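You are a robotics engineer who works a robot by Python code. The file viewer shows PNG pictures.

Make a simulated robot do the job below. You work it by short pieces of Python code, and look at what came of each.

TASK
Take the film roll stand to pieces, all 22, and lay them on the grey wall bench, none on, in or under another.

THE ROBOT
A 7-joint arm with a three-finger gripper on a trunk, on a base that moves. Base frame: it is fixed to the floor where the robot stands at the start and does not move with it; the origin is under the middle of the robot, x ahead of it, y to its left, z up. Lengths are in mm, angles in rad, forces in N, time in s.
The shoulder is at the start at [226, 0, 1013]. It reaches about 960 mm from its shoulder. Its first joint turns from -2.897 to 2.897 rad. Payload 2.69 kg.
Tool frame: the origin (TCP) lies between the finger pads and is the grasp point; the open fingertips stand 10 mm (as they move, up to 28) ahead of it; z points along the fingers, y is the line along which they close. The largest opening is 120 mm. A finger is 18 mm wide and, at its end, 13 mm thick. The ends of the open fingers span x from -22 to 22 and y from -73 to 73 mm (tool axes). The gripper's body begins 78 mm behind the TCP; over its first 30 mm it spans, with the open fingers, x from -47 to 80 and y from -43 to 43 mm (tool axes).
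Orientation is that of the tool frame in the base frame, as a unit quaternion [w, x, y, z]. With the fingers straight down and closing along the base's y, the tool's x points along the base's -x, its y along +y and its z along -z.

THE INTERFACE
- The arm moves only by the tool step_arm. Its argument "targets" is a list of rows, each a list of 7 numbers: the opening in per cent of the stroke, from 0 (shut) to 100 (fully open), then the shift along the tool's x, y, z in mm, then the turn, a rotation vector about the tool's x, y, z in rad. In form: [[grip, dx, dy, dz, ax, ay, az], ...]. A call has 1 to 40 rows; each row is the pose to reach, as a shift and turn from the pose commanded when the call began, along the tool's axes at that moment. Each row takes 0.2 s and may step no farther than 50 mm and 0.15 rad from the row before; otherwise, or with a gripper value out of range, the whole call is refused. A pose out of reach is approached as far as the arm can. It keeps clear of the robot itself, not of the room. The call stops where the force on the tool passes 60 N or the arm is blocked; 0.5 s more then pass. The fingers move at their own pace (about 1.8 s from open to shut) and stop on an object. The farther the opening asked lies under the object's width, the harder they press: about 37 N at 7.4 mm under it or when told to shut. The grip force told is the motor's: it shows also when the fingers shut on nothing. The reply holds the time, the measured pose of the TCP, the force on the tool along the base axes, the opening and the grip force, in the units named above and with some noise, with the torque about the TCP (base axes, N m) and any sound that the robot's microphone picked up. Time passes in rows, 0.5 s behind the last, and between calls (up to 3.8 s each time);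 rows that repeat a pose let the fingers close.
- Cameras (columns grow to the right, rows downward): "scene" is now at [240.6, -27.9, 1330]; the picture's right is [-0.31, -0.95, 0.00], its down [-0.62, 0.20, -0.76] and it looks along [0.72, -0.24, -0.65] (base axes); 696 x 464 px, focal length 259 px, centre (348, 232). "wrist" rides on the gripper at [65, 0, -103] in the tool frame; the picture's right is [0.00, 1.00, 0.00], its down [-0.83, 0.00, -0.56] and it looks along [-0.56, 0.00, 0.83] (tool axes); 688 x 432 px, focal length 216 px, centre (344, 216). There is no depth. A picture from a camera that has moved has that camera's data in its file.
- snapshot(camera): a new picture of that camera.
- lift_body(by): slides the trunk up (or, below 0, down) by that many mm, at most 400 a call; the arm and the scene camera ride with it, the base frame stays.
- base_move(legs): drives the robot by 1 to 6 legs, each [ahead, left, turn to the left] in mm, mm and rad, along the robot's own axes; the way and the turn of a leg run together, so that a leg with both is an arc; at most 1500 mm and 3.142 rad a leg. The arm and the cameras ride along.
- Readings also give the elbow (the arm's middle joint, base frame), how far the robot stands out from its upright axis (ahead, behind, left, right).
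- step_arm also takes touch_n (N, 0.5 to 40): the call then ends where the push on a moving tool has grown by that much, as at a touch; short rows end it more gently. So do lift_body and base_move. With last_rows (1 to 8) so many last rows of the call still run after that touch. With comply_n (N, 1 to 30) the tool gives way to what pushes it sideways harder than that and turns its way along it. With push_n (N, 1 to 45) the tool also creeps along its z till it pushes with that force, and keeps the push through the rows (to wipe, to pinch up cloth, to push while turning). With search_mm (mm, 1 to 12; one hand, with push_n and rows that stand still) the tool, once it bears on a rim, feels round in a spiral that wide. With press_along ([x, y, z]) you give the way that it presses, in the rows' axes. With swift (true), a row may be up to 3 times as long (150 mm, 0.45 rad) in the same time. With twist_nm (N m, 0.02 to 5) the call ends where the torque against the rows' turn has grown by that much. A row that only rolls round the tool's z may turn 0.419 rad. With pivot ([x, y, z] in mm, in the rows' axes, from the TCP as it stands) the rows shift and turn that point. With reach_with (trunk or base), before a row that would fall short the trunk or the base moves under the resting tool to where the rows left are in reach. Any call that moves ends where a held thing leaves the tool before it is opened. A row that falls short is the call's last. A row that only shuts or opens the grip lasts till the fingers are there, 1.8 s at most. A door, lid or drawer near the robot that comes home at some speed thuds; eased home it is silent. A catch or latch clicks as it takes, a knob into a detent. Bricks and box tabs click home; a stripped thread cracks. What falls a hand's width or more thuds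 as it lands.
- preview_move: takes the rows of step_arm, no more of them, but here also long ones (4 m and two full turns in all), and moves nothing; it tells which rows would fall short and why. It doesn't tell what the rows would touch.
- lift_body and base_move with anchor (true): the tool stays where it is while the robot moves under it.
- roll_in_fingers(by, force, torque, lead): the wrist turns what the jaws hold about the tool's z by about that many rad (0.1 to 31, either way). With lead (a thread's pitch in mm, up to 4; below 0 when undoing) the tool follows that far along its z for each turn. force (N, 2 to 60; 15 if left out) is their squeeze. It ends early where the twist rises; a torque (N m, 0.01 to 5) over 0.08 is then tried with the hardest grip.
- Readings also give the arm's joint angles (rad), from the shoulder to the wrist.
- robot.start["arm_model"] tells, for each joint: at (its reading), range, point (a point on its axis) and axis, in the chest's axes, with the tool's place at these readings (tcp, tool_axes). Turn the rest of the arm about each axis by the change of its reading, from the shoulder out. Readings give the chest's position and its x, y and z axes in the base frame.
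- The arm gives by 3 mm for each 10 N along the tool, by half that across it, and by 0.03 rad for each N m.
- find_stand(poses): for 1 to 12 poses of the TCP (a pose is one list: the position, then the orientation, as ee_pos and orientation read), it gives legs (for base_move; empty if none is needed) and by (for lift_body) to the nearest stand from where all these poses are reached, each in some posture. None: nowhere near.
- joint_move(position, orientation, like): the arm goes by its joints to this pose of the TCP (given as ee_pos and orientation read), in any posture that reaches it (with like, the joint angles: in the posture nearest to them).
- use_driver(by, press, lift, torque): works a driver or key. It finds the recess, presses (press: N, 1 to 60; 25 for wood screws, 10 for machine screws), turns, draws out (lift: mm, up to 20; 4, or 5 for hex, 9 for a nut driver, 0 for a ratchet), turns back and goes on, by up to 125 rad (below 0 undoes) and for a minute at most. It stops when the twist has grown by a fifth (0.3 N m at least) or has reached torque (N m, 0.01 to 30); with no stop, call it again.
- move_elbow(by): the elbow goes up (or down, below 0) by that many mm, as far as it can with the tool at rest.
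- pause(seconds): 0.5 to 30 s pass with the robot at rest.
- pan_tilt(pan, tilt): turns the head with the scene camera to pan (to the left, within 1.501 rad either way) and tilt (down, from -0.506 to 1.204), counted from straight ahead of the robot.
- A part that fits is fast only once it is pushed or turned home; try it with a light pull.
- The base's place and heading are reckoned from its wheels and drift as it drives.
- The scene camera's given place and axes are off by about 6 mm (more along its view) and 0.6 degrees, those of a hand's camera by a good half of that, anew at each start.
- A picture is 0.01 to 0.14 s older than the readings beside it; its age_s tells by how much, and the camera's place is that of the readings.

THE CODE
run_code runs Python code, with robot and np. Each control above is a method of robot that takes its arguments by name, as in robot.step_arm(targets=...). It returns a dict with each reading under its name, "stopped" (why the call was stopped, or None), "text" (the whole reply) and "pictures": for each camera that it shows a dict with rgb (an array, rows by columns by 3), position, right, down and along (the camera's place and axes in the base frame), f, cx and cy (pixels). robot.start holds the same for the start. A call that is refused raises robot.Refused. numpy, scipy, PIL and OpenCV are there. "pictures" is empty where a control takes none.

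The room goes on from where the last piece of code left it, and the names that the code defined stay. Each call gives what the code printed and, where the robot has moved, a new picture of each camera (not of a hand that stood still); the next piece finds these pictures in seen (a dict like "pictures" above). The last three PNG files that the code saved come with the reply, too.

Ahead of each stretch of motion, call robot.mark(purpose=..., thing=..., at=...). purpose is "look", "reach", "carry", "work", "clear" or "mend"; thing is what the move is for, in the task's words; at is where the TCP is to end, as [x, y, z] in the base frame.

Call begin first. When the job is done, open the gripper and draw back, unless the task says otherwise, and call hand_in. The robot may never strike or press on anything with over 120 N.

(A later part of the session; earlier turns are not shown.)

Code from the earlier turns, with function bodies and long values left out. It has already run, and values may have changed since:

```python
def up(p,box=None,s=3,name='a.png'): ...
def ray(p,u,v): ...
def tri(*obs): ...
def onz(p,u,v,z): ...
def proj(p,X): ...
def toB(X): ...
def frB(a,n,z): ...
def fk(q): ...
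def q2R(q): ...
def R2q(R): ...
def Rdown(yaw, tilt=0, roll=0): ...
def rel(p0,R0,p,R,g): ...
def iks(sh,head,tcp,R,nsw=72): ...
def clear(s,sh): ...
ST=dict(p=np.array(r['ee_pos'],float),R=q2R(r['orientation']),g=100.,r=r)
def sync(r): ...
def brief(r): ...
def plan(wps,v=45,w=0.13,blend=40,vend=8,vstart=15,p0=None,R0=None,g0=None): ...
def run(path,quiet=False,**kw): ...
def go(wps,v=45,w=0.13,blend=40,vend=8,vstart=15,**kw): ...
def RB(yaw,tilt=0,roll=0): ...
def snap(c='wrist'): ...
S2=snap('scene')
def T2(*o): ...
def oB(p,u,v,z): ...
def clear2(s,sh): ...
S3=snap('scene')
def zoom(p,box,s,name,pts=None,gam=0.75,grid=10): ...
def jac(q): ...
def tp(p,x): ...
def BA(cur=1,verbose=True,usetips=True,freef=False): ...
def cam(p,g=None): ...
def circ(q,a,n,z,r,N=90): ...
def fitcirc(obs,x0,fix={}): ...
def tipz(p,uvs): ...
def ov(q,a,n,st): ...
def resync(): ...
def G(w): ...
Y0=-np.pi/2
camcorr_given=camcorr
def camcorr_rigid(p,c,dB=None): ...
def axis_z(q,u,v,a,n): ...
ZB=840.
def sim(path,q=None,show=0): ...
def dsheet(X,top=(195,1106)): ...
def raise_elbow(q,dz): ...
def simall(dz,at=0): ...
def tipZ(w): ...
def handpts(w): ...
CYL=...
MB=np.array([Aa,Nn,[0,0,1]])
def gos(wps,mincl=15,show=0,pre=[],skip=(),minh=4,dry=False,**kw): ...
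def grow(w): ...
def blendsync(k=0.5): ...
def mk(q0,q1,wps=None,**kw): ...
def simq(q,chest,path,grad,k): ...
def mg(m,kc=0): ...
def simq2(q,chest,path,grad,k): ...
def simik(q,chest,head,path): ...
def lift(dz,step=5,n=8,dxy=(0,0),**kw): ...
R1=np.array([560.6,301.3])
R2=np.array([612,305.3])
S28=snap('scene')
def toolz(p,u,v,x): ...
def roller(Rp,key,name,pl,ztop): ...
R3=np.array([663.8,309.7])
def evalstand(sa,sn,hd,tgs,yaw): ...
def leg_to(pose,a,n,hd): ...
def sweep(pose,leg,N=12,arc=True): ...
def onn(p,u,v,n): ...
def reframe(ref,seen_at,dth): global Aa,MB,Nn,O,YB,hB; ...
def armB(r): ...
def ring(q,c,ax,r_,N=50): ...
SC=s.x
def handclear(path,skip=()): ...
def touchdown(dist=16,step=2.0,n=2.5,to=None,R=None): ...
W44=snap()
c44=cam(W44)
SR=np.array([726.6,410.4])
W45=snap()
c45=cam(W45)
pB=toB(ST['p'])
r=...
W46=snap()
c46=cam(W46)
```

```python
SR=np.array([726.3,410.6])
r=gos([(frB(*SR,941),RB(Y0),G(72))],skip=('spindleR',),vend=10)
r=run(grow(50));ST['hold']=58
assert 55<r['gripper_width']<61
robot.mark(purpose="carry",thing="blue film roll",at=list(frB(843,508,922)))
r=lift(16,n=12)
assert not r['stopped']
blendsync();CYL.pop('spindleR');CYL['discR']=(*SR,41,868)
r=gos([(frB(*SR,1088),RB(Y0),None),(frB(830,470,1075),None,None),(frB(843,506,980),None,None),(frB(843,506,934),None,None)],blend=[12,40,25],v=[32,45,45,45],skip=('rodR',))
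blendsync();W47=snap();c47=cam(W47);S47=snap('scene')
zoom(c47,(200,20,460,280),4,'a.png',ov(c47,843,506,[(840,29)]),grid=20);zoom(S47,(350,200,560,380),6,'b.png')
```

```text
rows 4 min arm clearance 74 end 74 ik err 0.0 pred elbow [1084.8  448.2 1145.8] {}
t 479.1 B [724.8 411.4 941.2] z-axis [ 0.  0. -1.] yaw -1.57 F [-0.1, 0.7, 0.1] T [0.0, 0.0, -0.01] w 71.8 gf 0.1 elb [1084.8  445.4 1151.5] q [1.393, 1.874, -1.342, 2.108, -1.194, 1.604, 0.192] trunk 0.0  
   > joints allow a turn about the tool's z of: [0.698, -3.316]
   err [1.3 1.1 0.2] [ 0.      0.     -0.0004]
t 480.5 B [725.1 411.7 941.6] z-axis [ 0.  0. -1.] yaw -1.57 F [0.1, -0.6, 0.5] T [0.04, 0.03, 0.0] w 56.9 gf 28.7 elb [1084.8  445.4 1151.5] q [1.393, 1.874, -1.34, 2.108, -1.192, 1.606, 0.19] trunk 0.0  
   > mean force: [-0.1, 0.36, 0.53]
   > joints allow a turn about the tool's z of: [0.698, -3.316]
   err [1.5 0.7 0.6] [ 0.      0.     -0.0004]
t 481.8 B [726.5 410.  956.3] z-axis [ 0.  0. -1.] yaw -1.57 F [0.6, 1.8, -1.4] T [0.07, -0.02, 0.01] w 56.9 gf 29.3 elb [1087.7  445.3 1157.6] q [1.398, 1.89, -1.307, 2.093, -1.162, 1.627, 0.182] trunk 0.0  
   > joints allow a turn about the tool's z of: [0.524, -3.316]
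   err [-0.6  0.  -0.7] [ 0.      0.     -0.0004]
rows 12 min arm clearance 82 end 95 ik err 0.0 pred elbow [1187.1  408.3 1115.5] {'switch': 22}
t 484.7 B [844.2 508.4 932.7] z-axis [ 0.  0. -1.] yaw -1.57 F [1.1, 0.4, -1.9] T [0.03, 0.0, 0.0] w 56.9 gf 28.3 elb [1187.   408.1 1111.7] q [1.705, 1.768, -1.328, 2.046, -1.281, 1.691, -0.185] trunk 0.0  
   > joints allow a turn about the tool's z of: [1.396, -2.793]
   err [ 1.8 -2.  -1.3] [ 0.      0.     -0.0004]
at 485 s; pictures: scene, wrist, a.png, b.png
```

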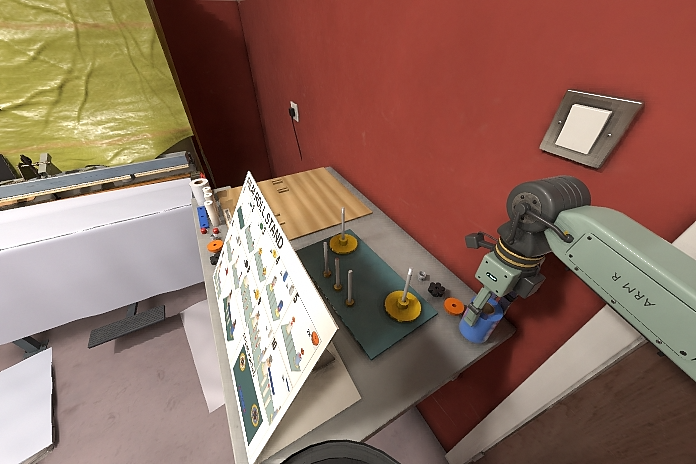

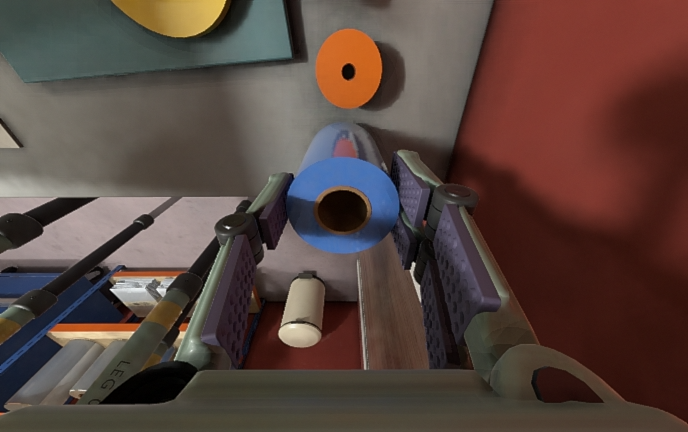

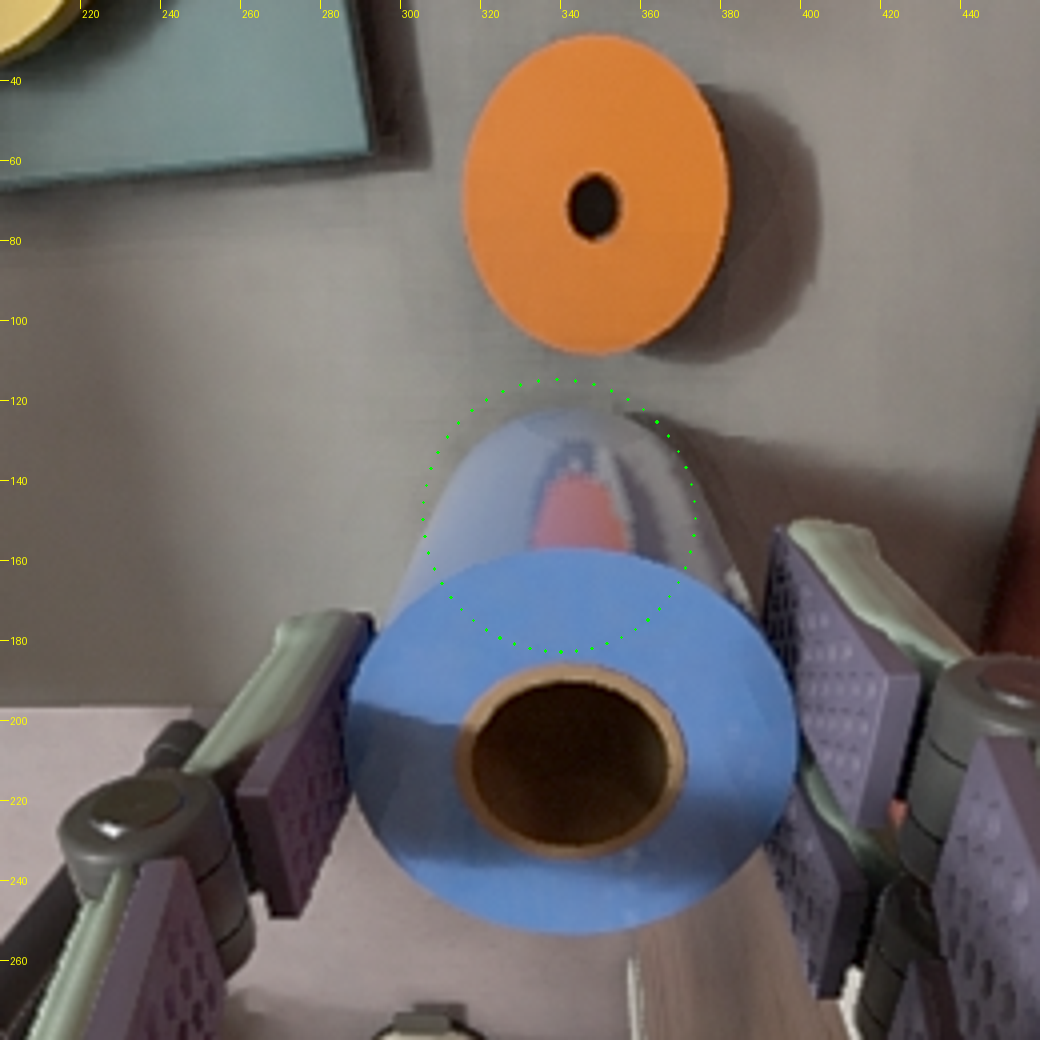

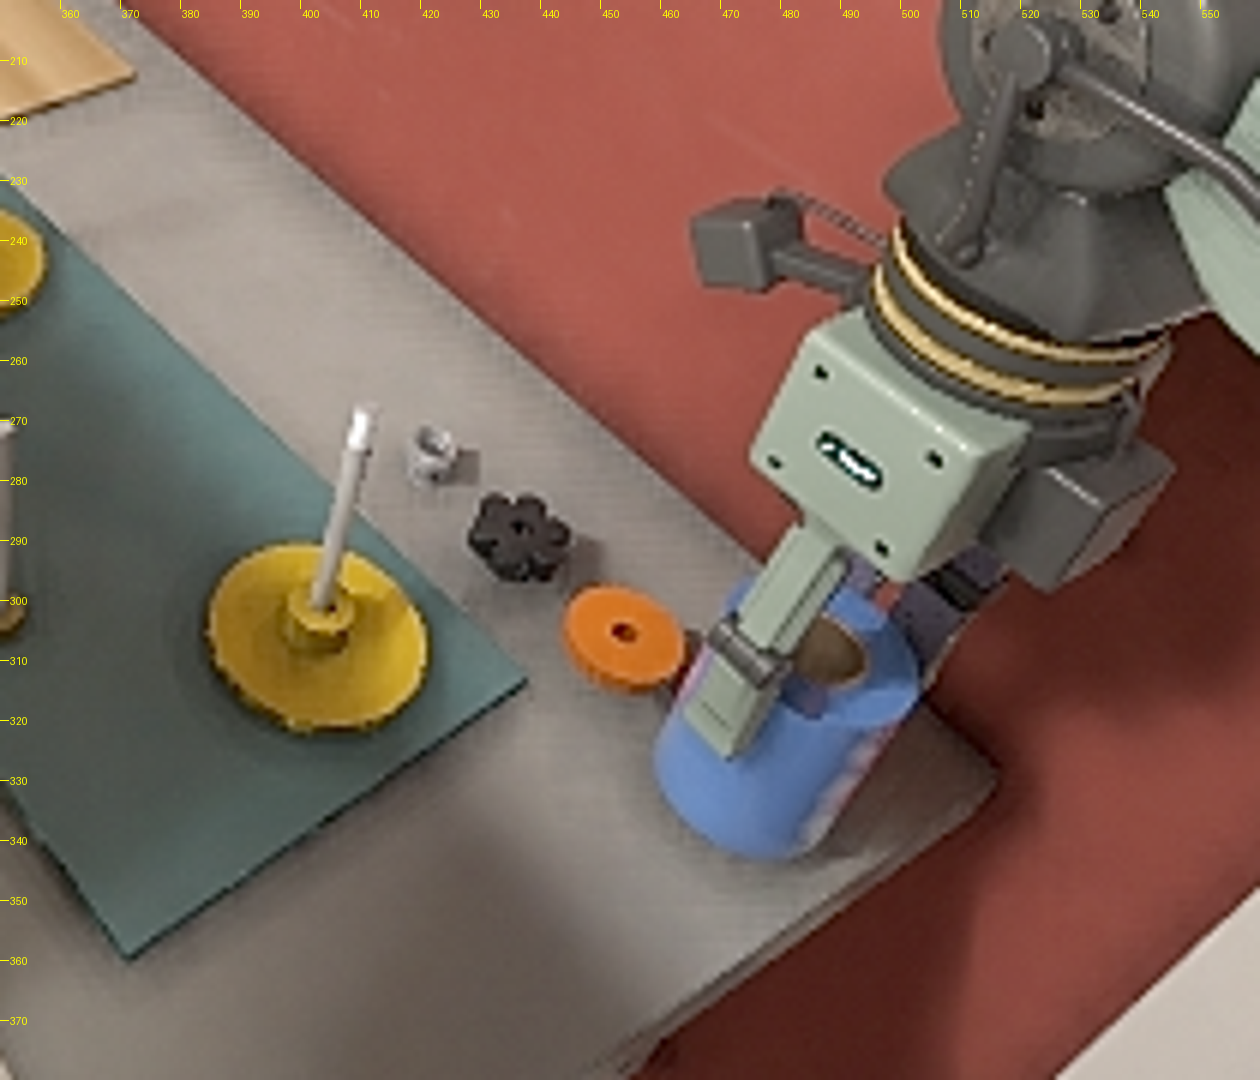

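```python
r=touchdown(22,to=(841,508))
print(toB(ST['p']))
snap()
```

```text
t 487.0 B [839.6 508.1 920. ] z-axis [ 0.  0. -1.] yaw -1.57 F [0.0, 0.8, -1.5] T [0.01, 0.02, 0.0] w 56.9 gf 28.6 elb [1185.1  412.9 1111. ] q [1.696, 1.756, -1.353, 2.051, -1.304, 1.676, -0.18] trunk 0.0 STOP stopped in row 9: the force on the tool changed by as much as was asked; the commanded pose now lies on the row's line, as far along as the tool got
   > joints allow a turn about the tool's z of: [1.745, -2.793]
   > stopped in row 9: the force on the tool changed by as much as was asked; the commanded pose now lies on the row's line, as far along as the tool got
[841. 508. 920.]
at 487 s; pictures: scene, wrist
```

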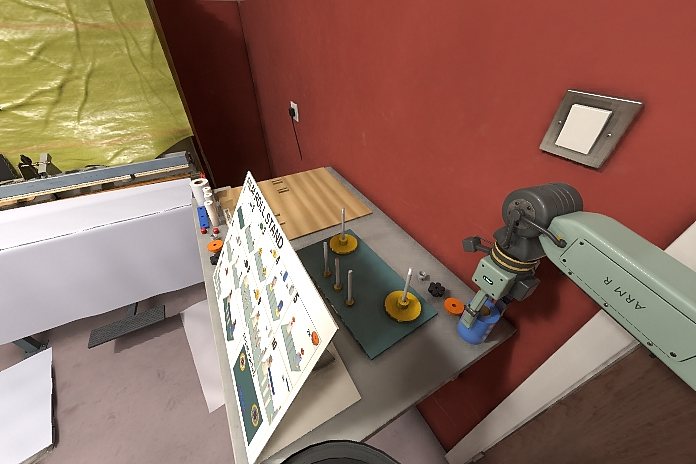

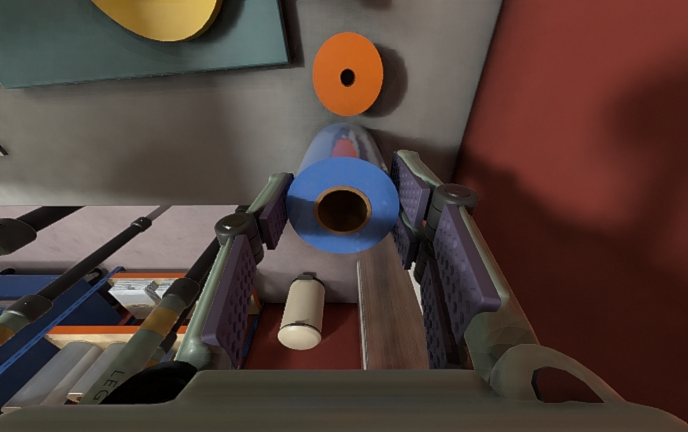

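```python
import inspect
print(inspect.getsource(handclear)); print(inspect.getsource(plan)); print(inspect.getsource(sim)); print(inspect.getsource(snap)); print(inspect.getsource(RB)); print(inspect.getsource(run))
S=seen['scene'];W=seen['wrist']
zoom(S,(440,200,580,360),6,'z1.png')
zoom(S,(310,195,450,335),7,'z2.png')
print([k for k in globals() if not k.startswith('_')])
```

```text
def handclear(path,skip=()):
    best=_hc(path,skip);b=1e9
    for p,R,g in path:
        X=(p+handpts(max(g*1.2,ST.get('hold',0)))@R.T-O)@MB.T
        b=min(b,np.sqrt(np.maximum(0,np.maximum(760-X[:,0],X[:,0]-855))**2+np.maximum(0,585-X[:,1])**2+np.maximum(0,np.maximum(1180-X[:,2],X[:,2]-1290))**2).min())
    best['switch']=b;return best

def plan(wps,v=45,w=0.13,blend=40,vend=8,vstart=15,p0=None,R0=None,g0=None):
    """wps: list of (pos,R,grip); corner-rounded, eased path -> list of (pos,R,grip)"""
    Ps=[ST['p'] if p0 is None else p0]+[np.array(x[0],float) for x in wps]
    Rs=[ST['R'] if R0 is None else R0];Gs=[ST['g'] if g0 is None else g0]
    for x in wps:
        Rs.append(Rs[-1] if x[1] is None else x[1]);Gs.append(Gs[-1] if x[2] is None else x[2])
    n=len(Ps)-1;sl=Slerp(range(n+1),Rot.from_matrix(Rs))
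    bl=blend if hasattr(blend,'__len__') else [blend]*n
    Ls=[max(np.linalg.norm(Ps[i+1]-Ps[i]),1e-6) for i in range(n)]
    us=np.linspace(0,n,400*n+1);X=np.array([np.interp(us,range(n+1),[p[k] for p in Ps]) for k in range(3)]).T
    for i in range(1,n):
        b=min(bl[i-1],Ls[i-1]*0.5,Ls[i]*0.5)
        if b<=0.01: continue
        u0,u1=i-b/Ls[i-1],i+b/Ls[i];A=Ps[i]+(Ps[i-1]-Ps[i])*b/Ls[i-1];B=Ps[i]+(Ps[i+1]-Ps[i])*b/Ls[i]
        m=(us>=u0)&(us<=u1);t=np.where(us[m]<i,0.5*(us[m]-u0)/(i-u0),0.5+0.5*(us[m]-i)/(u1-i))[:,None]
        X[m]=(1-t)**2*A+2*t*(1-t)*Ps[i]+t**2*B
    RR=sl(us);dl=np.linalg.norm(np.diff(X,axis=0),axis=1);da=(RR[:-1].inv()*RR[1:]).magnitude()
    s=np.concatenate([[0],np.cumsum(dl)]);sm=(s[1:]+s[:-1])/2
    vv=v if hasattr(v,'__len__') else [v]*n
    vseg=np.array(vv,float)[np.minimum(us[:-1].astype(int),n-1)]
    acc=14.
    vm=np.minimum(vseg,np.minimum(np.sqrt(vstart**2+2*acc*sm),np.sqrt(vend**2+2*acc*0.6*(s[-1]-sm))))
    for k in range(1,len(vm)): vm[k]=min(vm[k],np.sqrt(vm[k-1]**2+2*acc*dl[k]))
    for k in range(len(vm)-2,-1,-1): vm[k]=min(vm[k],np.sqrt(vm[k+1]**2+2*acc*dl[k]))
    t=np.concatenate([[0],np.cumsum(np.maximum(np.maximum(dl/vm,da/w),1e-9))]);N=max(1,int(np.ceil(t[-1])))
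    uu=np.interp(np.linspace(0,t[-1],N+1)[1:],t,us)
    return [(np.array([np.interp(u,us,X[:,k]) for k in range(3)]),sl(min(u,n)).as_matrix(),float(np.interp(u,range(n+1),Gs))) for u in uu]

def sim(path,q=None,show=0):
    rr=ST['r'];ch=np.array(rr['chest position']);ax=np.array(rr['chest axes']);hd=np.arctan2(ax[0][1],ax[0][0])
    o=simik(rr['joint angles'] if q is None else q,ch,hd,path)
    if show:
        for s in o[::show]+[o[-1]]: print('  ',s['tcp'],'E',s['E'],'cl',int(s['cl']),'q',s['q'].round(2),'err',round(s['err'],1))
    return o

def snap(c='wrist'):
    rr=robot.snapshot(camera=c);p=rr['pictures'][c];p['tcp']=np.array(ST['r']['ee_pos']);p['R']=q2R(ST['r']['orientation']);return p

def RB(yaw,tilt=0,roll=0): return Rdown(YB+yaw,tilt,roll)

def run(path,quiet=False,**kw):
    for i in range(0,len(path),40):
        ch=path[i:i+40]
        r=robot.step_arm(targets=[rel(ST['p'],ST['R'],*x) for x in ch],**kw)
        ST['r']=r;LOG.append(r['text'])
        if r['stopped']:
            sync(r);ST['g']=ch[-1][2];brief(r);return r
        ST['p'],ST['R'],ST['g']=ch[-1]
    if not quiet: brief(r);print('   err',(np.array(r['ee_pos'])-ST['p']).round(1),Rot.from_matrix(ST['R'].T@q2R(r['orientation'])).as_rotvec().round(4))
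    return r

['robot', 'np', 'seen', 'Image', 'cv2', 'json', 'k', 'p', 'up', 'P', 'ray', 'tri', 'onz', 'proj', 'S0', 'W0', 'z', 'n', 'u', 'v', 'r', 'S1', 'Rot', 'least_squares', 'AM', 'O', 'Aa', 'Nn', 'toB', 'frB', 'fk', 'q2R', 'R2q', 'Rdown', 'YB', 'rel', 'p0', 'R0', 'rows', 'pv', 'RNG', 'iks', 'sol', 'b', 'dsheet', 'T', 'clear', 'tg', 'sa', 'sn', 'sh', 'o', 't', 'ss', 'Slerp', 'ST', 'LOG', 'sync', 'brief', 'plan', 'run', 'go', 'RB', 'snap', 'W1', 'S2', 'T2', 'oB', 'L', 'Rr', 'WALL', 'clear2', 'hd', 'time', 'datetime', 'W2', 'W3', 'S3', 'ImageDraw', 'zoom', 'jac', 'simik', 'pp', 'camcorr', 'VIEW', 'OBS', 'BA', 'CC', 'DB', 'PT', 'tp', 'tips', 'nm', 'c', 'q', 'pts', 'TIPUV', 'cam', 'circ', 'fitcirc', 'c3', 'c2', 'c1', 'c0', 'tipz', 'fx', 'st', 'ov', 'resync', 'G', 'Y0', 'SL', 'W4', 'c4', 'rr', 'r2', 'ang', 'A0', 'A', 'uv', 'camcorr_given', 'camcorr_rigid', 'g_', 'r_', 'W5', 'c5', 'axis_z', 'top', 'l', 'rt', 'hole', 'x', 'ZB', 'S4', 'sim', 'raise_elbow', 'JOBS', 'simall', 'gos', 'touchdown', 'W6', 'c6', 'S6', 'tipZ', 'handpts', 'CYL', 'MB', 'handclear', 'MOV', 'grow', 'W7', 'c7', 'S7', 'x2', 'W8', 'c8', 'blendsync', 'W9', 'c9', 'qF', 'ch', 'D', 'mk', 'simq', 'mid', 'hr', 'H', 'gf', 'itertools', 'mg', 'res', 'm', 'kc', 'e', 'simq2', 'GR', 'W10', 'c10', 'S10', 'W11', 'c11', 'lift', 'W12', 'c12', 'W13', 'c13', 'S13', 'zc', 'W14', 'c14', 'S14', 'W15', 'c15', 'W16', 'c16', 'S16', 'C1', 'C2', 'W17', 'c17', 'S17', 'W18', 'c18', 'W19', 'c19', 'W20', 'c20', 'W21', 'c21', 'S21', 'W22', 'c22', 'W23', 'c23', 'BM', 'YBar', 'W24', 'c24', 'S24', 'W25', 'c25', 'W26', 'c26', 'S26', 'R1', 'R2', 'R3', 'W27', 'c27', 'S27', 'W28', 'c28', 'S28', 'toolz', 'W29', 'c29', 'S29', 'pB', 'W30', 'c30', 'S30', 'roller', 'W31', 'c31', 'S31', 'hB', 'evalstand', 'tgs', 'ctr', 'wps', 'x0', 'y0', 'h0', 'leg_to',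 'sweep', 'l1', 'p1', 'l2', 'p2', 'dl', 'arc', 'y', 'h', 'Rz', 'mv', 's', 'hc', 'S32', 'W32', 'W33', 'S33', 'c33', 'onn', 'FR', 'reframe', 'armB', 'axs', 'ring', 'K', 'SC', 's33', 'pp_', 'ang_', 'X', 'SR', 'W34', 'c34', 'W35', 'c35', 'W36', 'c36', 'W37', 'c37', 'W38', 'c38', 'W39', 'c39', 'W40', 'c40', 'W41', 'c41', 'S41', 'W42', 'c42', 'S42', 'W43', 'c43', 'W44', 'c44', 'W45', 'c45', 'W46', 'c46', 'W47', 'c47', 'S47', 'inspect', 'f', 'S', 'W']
at 487 s; pictures: z1.png, z2.png
```

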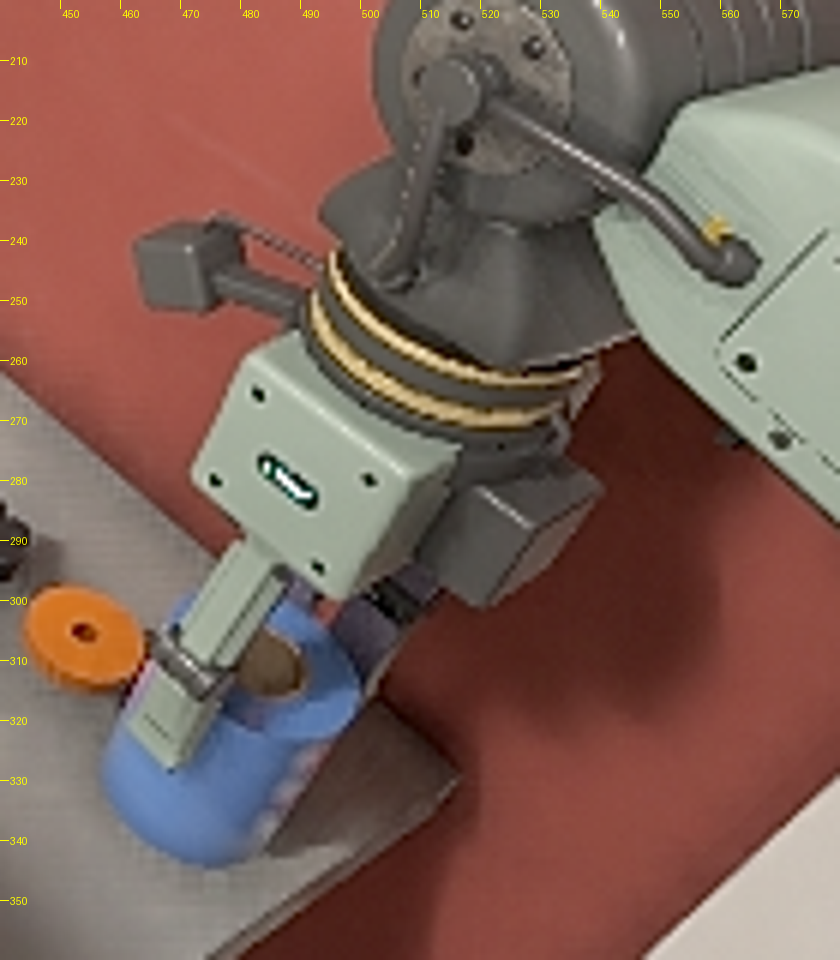

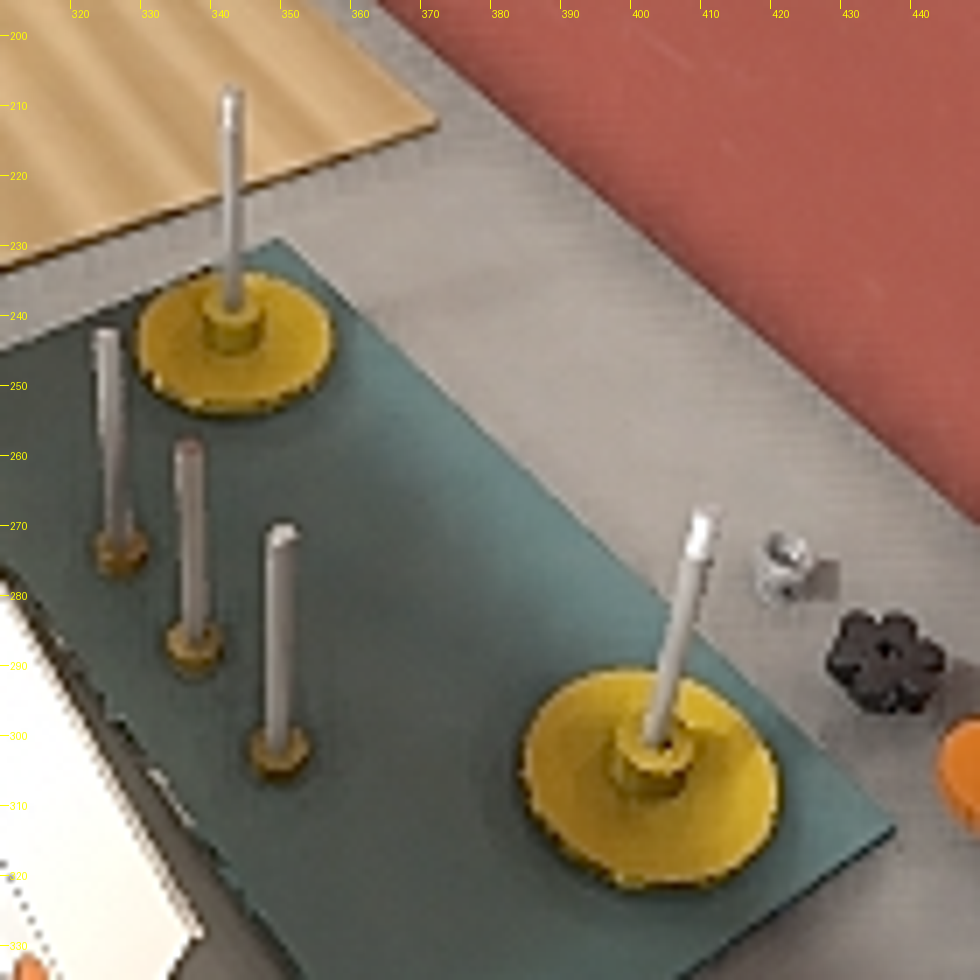

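```python
import re
for k in sorted([k for k in globals() if re.fullmatch(r'S\d+',k)],key=lambda s:int(s[1:])):
    p=globals()[k]
    if isinstance(p,dict) and 'tcp' in p:
        d=np.array(p['position'])-p['tcp']
        print(k,np.linalg.norm(d).round(),(p['R'].T@d/np.linalg.norm(d)).round(2),np.round(proj(p,p['tcp'])))
    else: print(k,'no tcp')
```

```text
S0 no tcp
S1 no tcp
S2 657.0 [-0.06 -0.93 -0.37] [295. 153.]
S3 665.0 [-0.03 -0.91 -0.42] [359. 166.]
S4 no tcp
S6 557.0 [-0.16 -0.51 -0.84] [314. 323.]
S7 696.0 [ 0.03 -0.88 -0.48] [373. 183.]
S10 698.0 [ 0.03 -0.88 -0.48] [373. 185.]
S13 560.0 [-0.26 -0.51 -0.82] [287. 318.]
S14 699.0 [ 0.03 -0.87 -0.48] [374. 187.]
S16 666.0 [-0.65 -0.43 -0.63] [140. 296.]
S17 634.0 [ 0.15 -0.82 -0.55] [408. 210.]
S21 671.0 [ 0.31 -0.79 -0.52] [451. 211.]
S24 652.0 [ 0.29 -0.79 -0.54] [428. 212.]
S26 637.0 [-0.52 -0.42 -0.74] [194. 324.]
S27 636.0 [ 0.16 -0.82 -0.56] [407. 212.]
S28 601.0 [ 0.17 -0.87 -0.47] [411. 186.]
S29 623.0 [-0.59 -0.49 -0.64] [174. 283.]
S30 656.0 [ 0.24 -0.81 -0.54] [430. 213.]
S31 669.0 [ 0.3  -0.79 -0.53] [450. 213.]
S32 416.0 [ 0.13 -0.59 -0.79] [396. 301.]
S33 426.0 [ 0.2  -0.6  -0.77] [479. 322.]
S41 654.0 [-0.37 -0.59 -0.72] [440. 277.]
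S42 503.0 [-0.48 -0.57 -0.67] [418. 250.]
S47 583.0 [-0.21 -0.66 -0.72] [490. 301.]
at 487 s; pictures: none, as the robot has not moved
```

```python
def handview(p,name,corr=True,half=50,s=9):
    c=camcorr_given(p,SC) if corr else p
    pts=[]
    for z,col in ((-78,(255,0,0)),(-97,(0,0,255))):
        for x in np.arange(-50,81,5): pts.append((*proj(c,p['tcp']+p['R']@np.array([x,0,z])),col))
    for z in np.arange(-120,29,4): pts.append((*proj(c,p['tcp']+p['R']@np.array([0,0,z])),(0,255,0)))
    u,v=proj(c,p['tcp']+p['R']@np.array([10,0,-60]))
    zoom(p,(int(u-half),int(v-half),int(u+half),int(v+half)),s,name,pts)
handview(S3,'z1.png');handview(S2,'z2.png');handview(S28,'z3.png')
```

```text
at 487 s; pictures: z1.png, z2.png, z3.png
```

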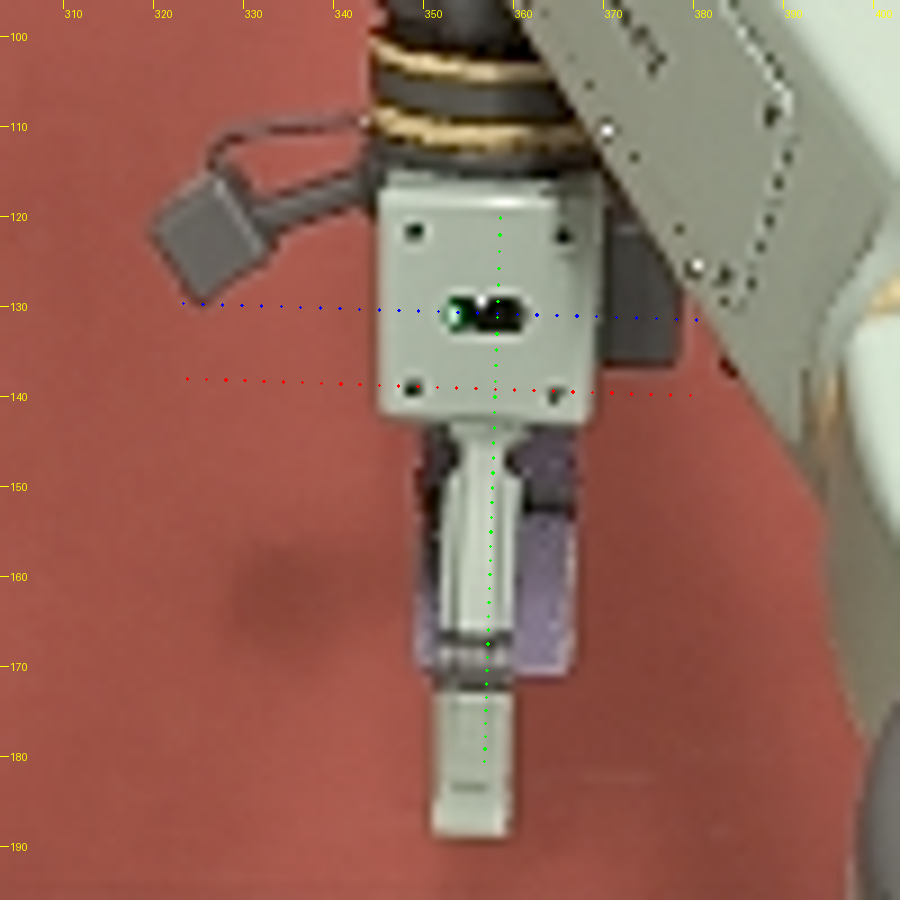

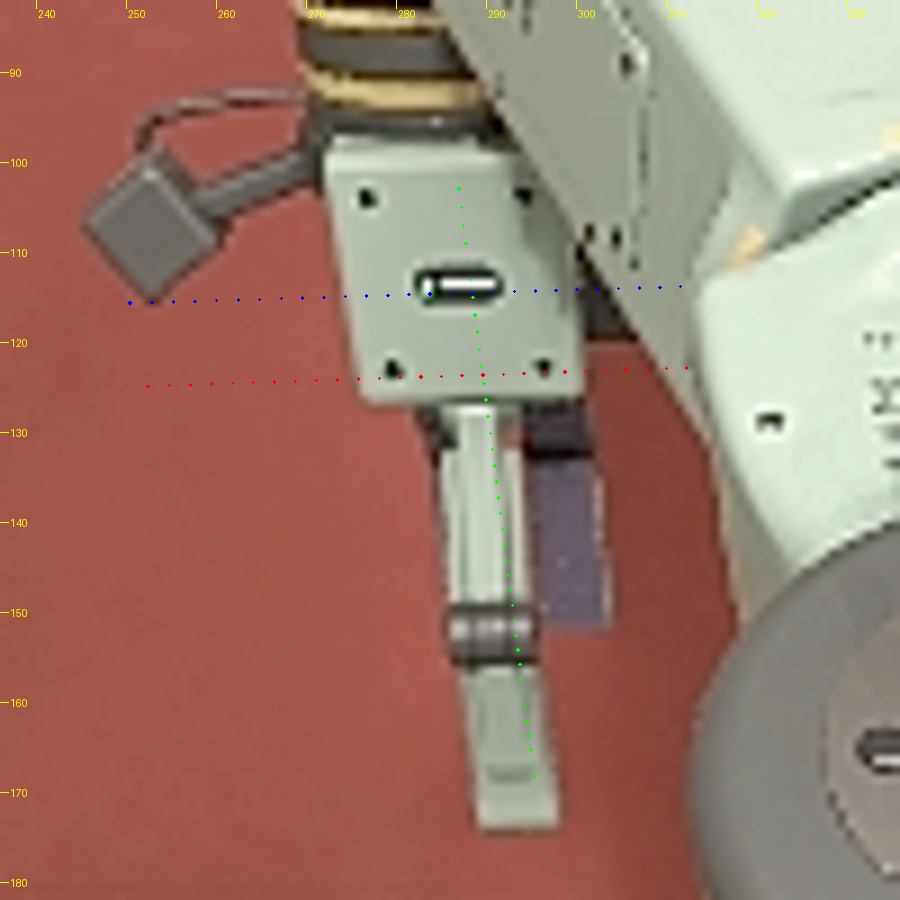

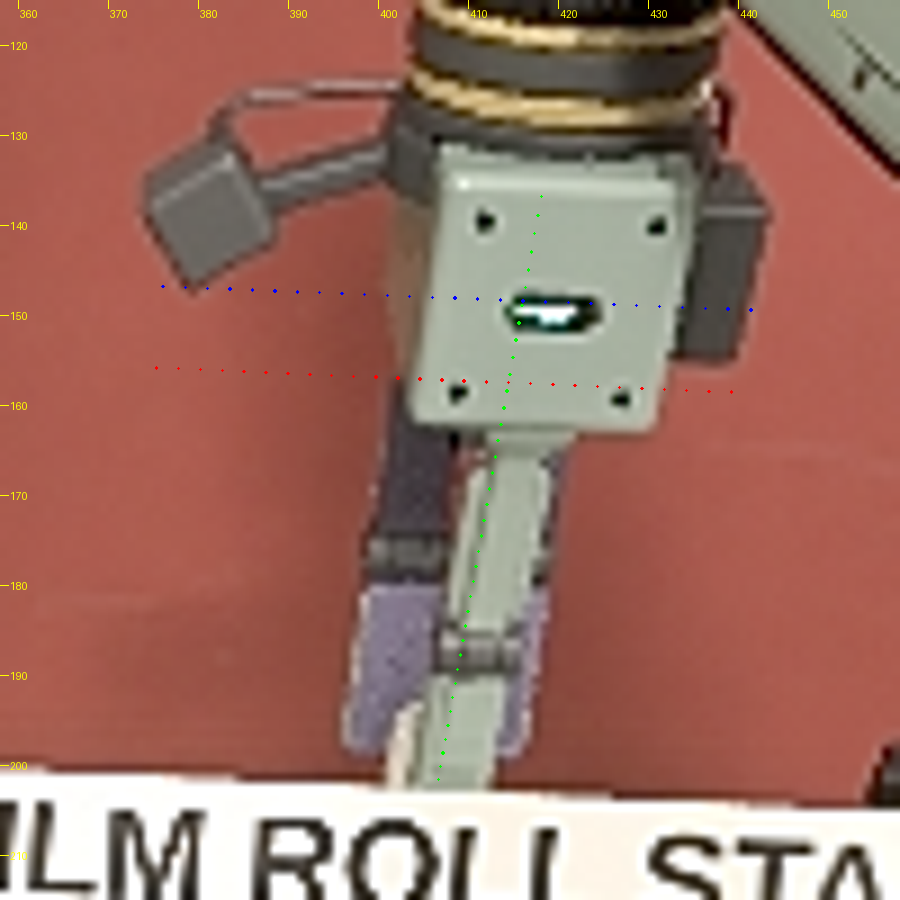

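```python
def handpts(w):
    h=w/2;tz=tipZ(w);P_=[]
    for s,xs in ((1,np.linspace(-22,22,7)),(-1,np.linspace(-9,9,3))):
        for x in xs:
            for z,t in ((tz,11),(tz-10,13),(tz-25,15),(tz-38,20),(tz-48,24),(tz-58,22)):
                P_+= [(x,s*h,z),(x,s*(h+t),z)]
            for f in (0.33,0.66): P_.append((x,s*((h+22)*(1-f)+43*f),(tz-58)*(1-f)-78*f))
    for z in (-84,-105,-140):
        yy=43 if z>-100 else 52
        for x in np.linspace(-28,28,9):
            for y in np.linspace(-yy,yy,11): P_.append((x,y,z))
    for x,z in ((76,-95),(68,-100),(60,-107),(88,-115),(75,-128),(50,-116),(40,-120)):
        for y in (-14,-7,0,7,14): P_.append((x,y,z))
    for z in (-90,-110,-140):
        for x in (-38,-48):
            for y in (-25,-12,0,12,25): P_.append((x,y,z))
    for y in (-30,0,30): P_.append((-62,y,-170))
    for z in np.arange(-160,-300,-25):
        for t in np.linspace(0,2*np.pi,12,endpoint=False): P_.append((56*np.cos(t),56*np.sin(t),z))
    return np.array(P_,float)
TD=-0.30
RD=RB(Y0,TD)
print('tool z in bench',(MB@RD[:,2]).round(2),'tool x',(MB@RD[:,0]).round(2),'tool y',(MB@RD[:,1]).round(2))
def tcp_for(a,n,z,R,pt): return frB(a,n,z)-R@np.array(pt,float)
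def tryit(wps):
    pp=plan(wps);o=sim(pp);print('  cl',int(min(s['cl'] for s in o)),'err',round(max(s['err'] for s in o),1),'q',o[-1]['q'].round(2),'E',o[-1]['E'])
hv=tcp_for(726.4,410.6,1000,RD,(0,0,27.8));gp=tcp_for(726.4,410.6,866,RD,(0,0,27.8))
base=[(ST['p']+[0,0,60],None,None),(hv,RD,None),(gp,None,None)]
tryit(base)
for pl in [(834,422),(600,513),(525,510),(435,505)]:
    print(pl);tryit(base+[(hv,None,None),(tcp_for(*pl,1000,RD,(0,0,27.8)),None,None),(tcp_for(*pl,853,RD,(0,0,27.8)),None,None)])
print('left rod');tryit(base+[(hv,None,None),(tcp_for(480,391,1000,RD,(0,0,27.8)),None,None),(tcp_for(480,391,866,RD,(0,0,27.8)),None,None)])
for P_ in (R1,R2,R3):
    for t in (0,-0.15):
        R_=RB(Y0,t);print('pin',P_,t);tryit(base+[(hv,None,None),(tcp_for(P_[0],P_[1],1000,R_,(0,0,27.8)),R_,None),(tcp_for(P_[0],P_[1],852,R_,(0,0,27.8)),None,None)])
```

```text
tool z in bench [-0.3  -0.   -0.96] tool x [-0.96  0.    0.3 ] tool y [-0.  1.  0.]
  cl 91 err 0.0 q [ 1.61  1.66 -1.36  2.31 -1.41  1.37  0.16] E [1163.1  431.9 1077.6]
(834, 422)
  cl 92 err 0.0 q [ 1.94  1.47 -1.3   2.42 -1.41  1.53 -0.08] E [1255.3  360.  1009.5]
(600, 513)
  cl 48 err 0.0 q [ 1.24  1.67 -1.48  1.78 -1.45  1.34 -0.01] E [1036.3  474.3 1076.1]
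(525, 510)
  cl 47 err 0.0 q [ 1.03  1.69 -1.52  1.59 -1.45  1.32  0.  ] E [ 962.2  475.9 1082.5]
(435, 505)
  cl 64 err 0.0 q [ 0.77  1.7  -1.56  1.3  -1.44  1.32 -0.04] E [ 870.7  457.1 1082.8]
left rod
  cl 59 err 0.0 q [ 0.89  1.78 -1.54  1.75 -1.45  1.28  0.31] E [ 912.1  463.7 1111.4]
pin [560.6 301.3] 0
  cl 56 err 0.0 q [ 0.82  1.82 -1.54  1.92 -1.32  1.51  0.53] E [ 888.4  453.8 1127.3]
pin [560.6 301.3] -0.15
  cl 56 err 0.0 q [ 0.92  1.83 -1.52  2.04 -1.4   1.37  0.57] E [ 923.6  461.8 1129.2]
pin [612.  305.3] 0
  cl 60 err 0.0 q [ 0.96  1.84 -1.51  2.07 -1.31  1.49  0.55] E [ 937.1  462.8 1133.9]
pin [612.  305.3] -0.15
  cl 57 err 0.0 q [ 1.07  1.84 -1.49  2.19 -1.39  1.36  0.57] E [ 974.6  466.  1134.7]
pin [663.8 309.7] 0
  cl 57 err 0.0 q [ 1.11  1.85 -1.48  2.22 -1.29  1.48  0.54] E [ 989.5  465.3 1138.1]
pin [663.8 309.7] -0.15
  cl 60 err 0.0 q [ 1.23  1.84 -1.45  2.32 -1.37  1.34  0.55] E [1029.8  462.9 1137.8]
at 487 s; pictures: none, as the robot has not moved
```

```python
p=ST['p'].copy()
robot.mark(purpose='clear',thing='blue film roll',at=(p+[0,0,50]).tolist())
ST['hold']=0
run(grow(70))
CYL['rollR']=(842,508,29,920)
TIP=(0,0,27.8)
hv=tcp_for(726.4,410.6,1003,RD,TIP);pre=tcp_for(726.4,410.6,892,RD,TIP)
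robot.mark(purpose='reach',thing='right yellow disc',at=pre.tolist())
gos([(p+[0,0,75],None,None),(hv+[0,0,8],RD,G(46)),(pre,None,G(40))],blend=[35,25,0],v=[30,45,30],skip=('rollR',))
blendsync()
W48=snap();c48=cam(W48)
zoom(c48,(224,90,464,400),3.4,'z1.png',ov(c48,726.4,410.6,[(859,41),(870,12.3),(981,4)]))
```

```text
t 487.6 B [839.5 508.2 920.1] z-axis [ 0.  0. -1.] yaw -1.57 F [-1.4, 0.9, -0.2] T [0.0, -0.05, 0.02] w 70.0 gf 0.0 elb [1185.1  412.9 1111. ] q [1.696, 1.756, -1.353, 2.051, -1.304, 1.676, -0.18] trunk 0.0  
   > mean force: [0.15, 0.24, -0.41]
   > joints allow a turn about the tool's z of: [1.745, -2.793]
   err [0.7 1.3 0.1] [ 0.      0.     -0.0002]
rows 11 min arm clearance 92 end 92 ik err 0.0 pred elbow [1161.4  430.8 1090.4] {'rodR': 15, 'discR': 17, 'switch': 21}
t 490.1 B [734.1 408.8 918.3] z-axis [ 0.104  0.272 -0.957] yaw -1.575 F [-0.2, 0.1, -0.1] T [0.02, 0.01, 0.0] w 40.2 gf 0.1 elb [1161.9  431.6 1099.9] q [1.607, 1.717, -1.304, 2.293, -1.33, 1.379, 0.159] trunk 0.0  
   > joints allow a turn about the tool's z of: [1.92, -3.142]
   err [-1.5  1.2 -0.3] [ 0.0013 -0.0042  0.004 ]
at 490 s; pictures: scene, wrist, z1.png
```

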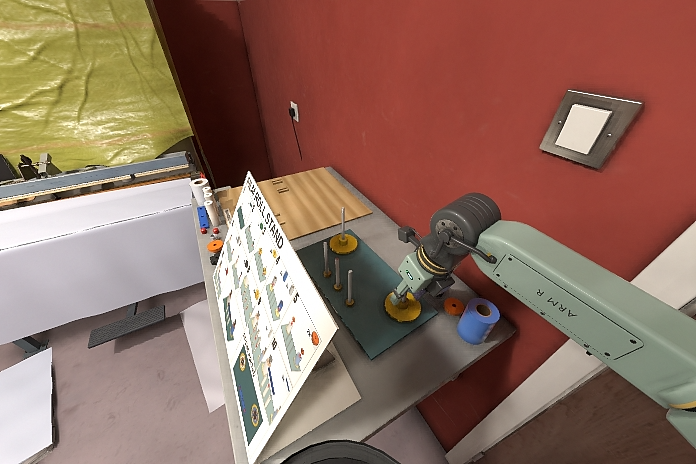

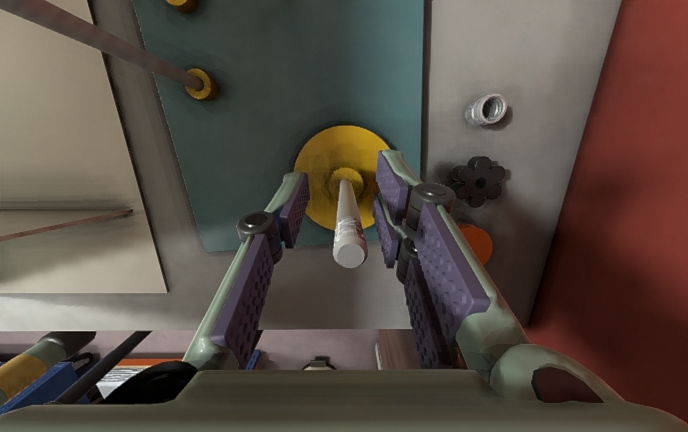

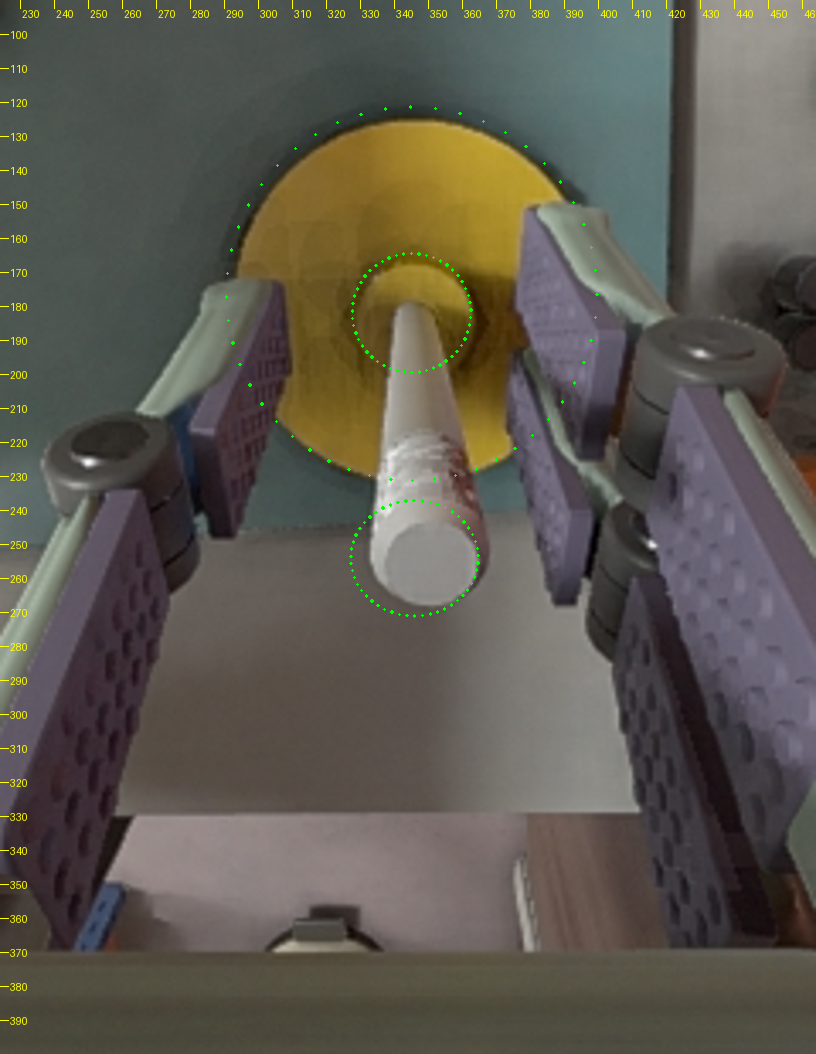

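```python
s=camcorr_given(S,SC)
def ovs(c,a,n,st,k=28): return [(*pt,col) for (z,r_),col in zip(st,[(0,255,0),(255,0,0),(0,0,255),(255,0,255),(0,255,255)]) for pt in circ(c,a,n,z,r_,k)]
zoom(S,(378,280,428,330),18,'z1.png',ovs(s,726.4,411,[(859,40),(859,11),(871,11),(853,40)]),grid=5)
zoom(S,(322,222,364,264),20,'z2.png',ovs(s,480.2,391,[(859,40),(859,11),(871,11),(853,40)]),grid=5)
zoom(W48,(314,150,378,214),14,'z3.png',ovs(c48,727.5,411.2,[(859,11),(871,11)]),grid=5,gam=0.6)
```

```text
at 490 s; pictures: z1.png, z2.png, z3.png
```

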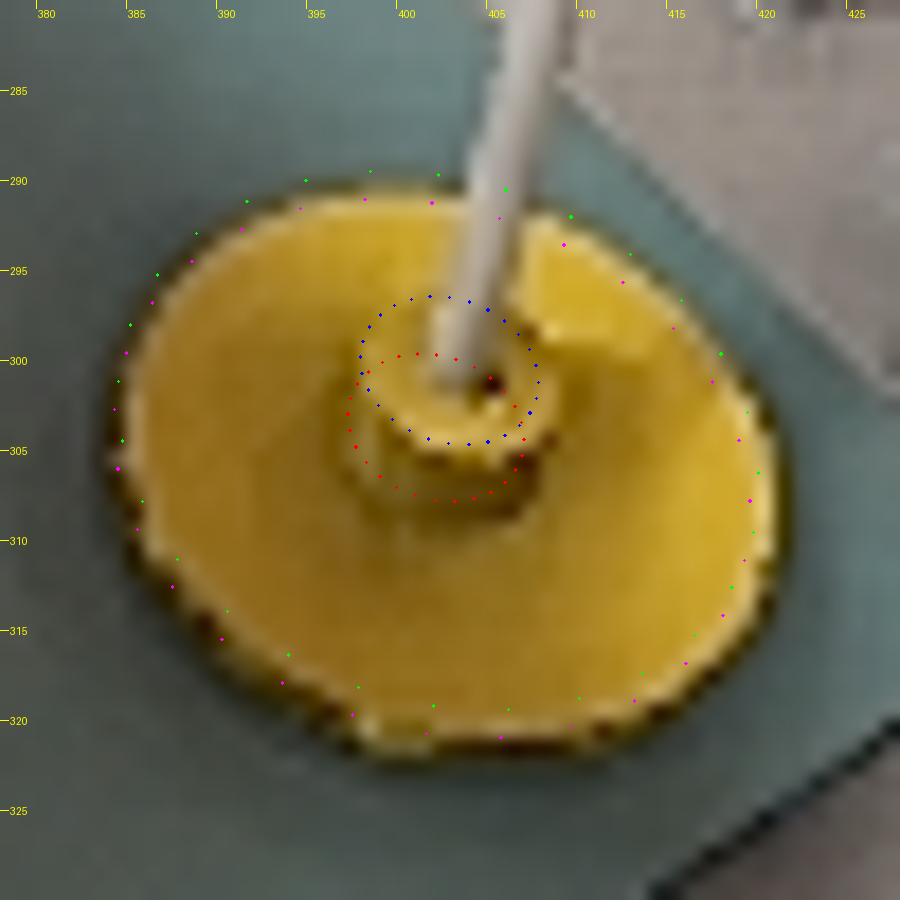

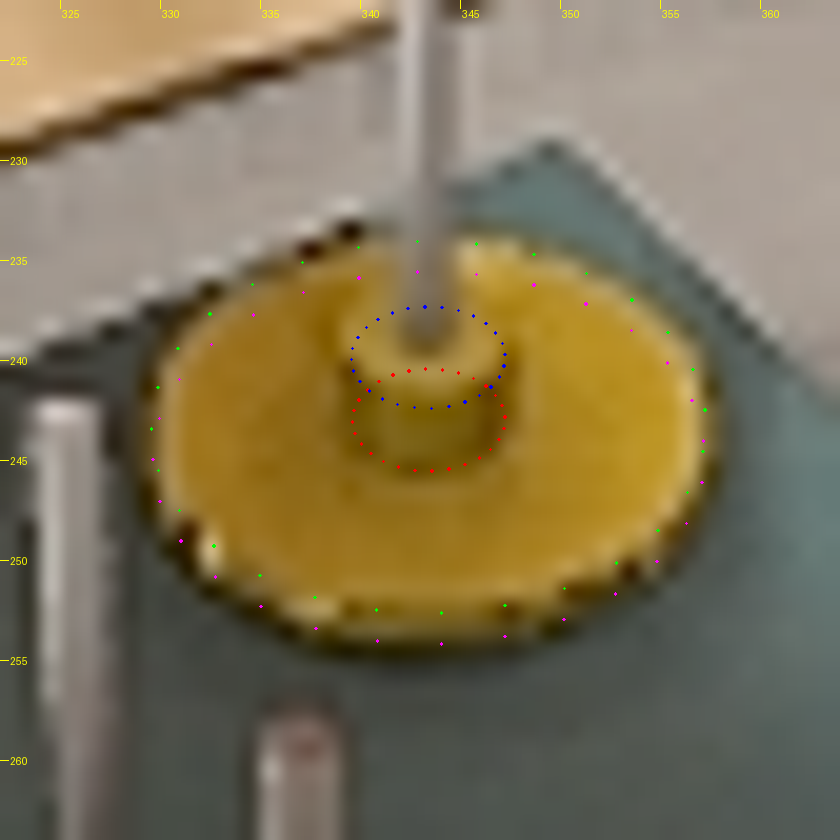

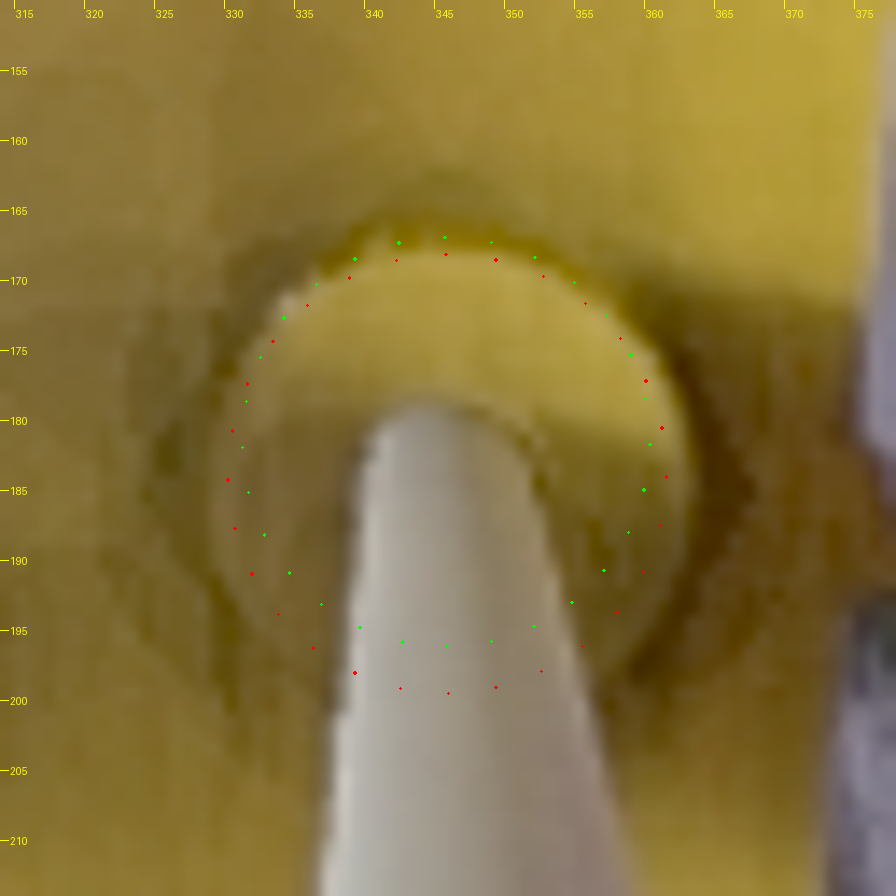

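```python
gp=tcp_for(728.3,411.6,870,RD,TIP)
robot.mark(purpose='reach',thing='right yellow disc',at=(gp-[0,0,5]).tolist())
gos([(gp,RD,G(34))],v=15,vend=5,skip=('discR','rodR'),touch_n=5)
r=touchdown(10,step=1.25,n=2.0)
print('tip z',(np.array(r['ee_pos'])+q2R(r['orientation'])@np.array(TIP))[2])
W49=snap();c49=cam(W49)
zoom(c49,(224,110,464,420),3.2,'z1.png',ov(c49,728,411.3,[(858,40),(871,12.2),(981,4)]))
```

```text
rows 2 min arm clearance 93 end 93 ik err 0.0 pred elbow [1165.6  429.3 1085.7] {}
t 491.6 B [736.7 413.1 897.1] z-axis [ 0.11   0.277 -0.955] yaw -1.567 F [-0.1, 0.3, -0.2] T [-0.01, 0.04, 0.01] w 33.6 gf 0.0 elb [1164.4  427.9 1086.9] q [1.627, 1.688, -1.354, 2.313, -1.386, 1.351, 0.145] trunk 0.0  
   > joints allow a turn about the tool's z of: [2.618, -3.142]
   err [ 1.4 -0.7  0.5] [-0.0021  0.0023 -0.0038]
t 493.1 B [736.6 412.2 893.4] z-axis [ 0.112  0.278 -0.954] yaw -1.568 F [0.3, -0.1, 0.4] T [-0.01, -0.03, 0.02] w 33.6 gf 0.1 elb [1167.3  426.2 1084.9] q [1.625, 1.684, -1.365, 2.318, -1.396, 1.344, 0.148] trunk 0.0 STOP stopped in row 5: the force on the tool changed by as much as was asked; the commanded pose now lies on the row's line, as far along as the tool got
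   > joints allow a turn about the tool's z of: [2.793, -3.142]
   > stopped in row 5: the force on the tool changed by as much as was asked; the commanded pose now lies on the row's line, as far along as the tool got
tip z 866.8754809240945
at 493 s; pictures: scene, wrist, z1.png
```

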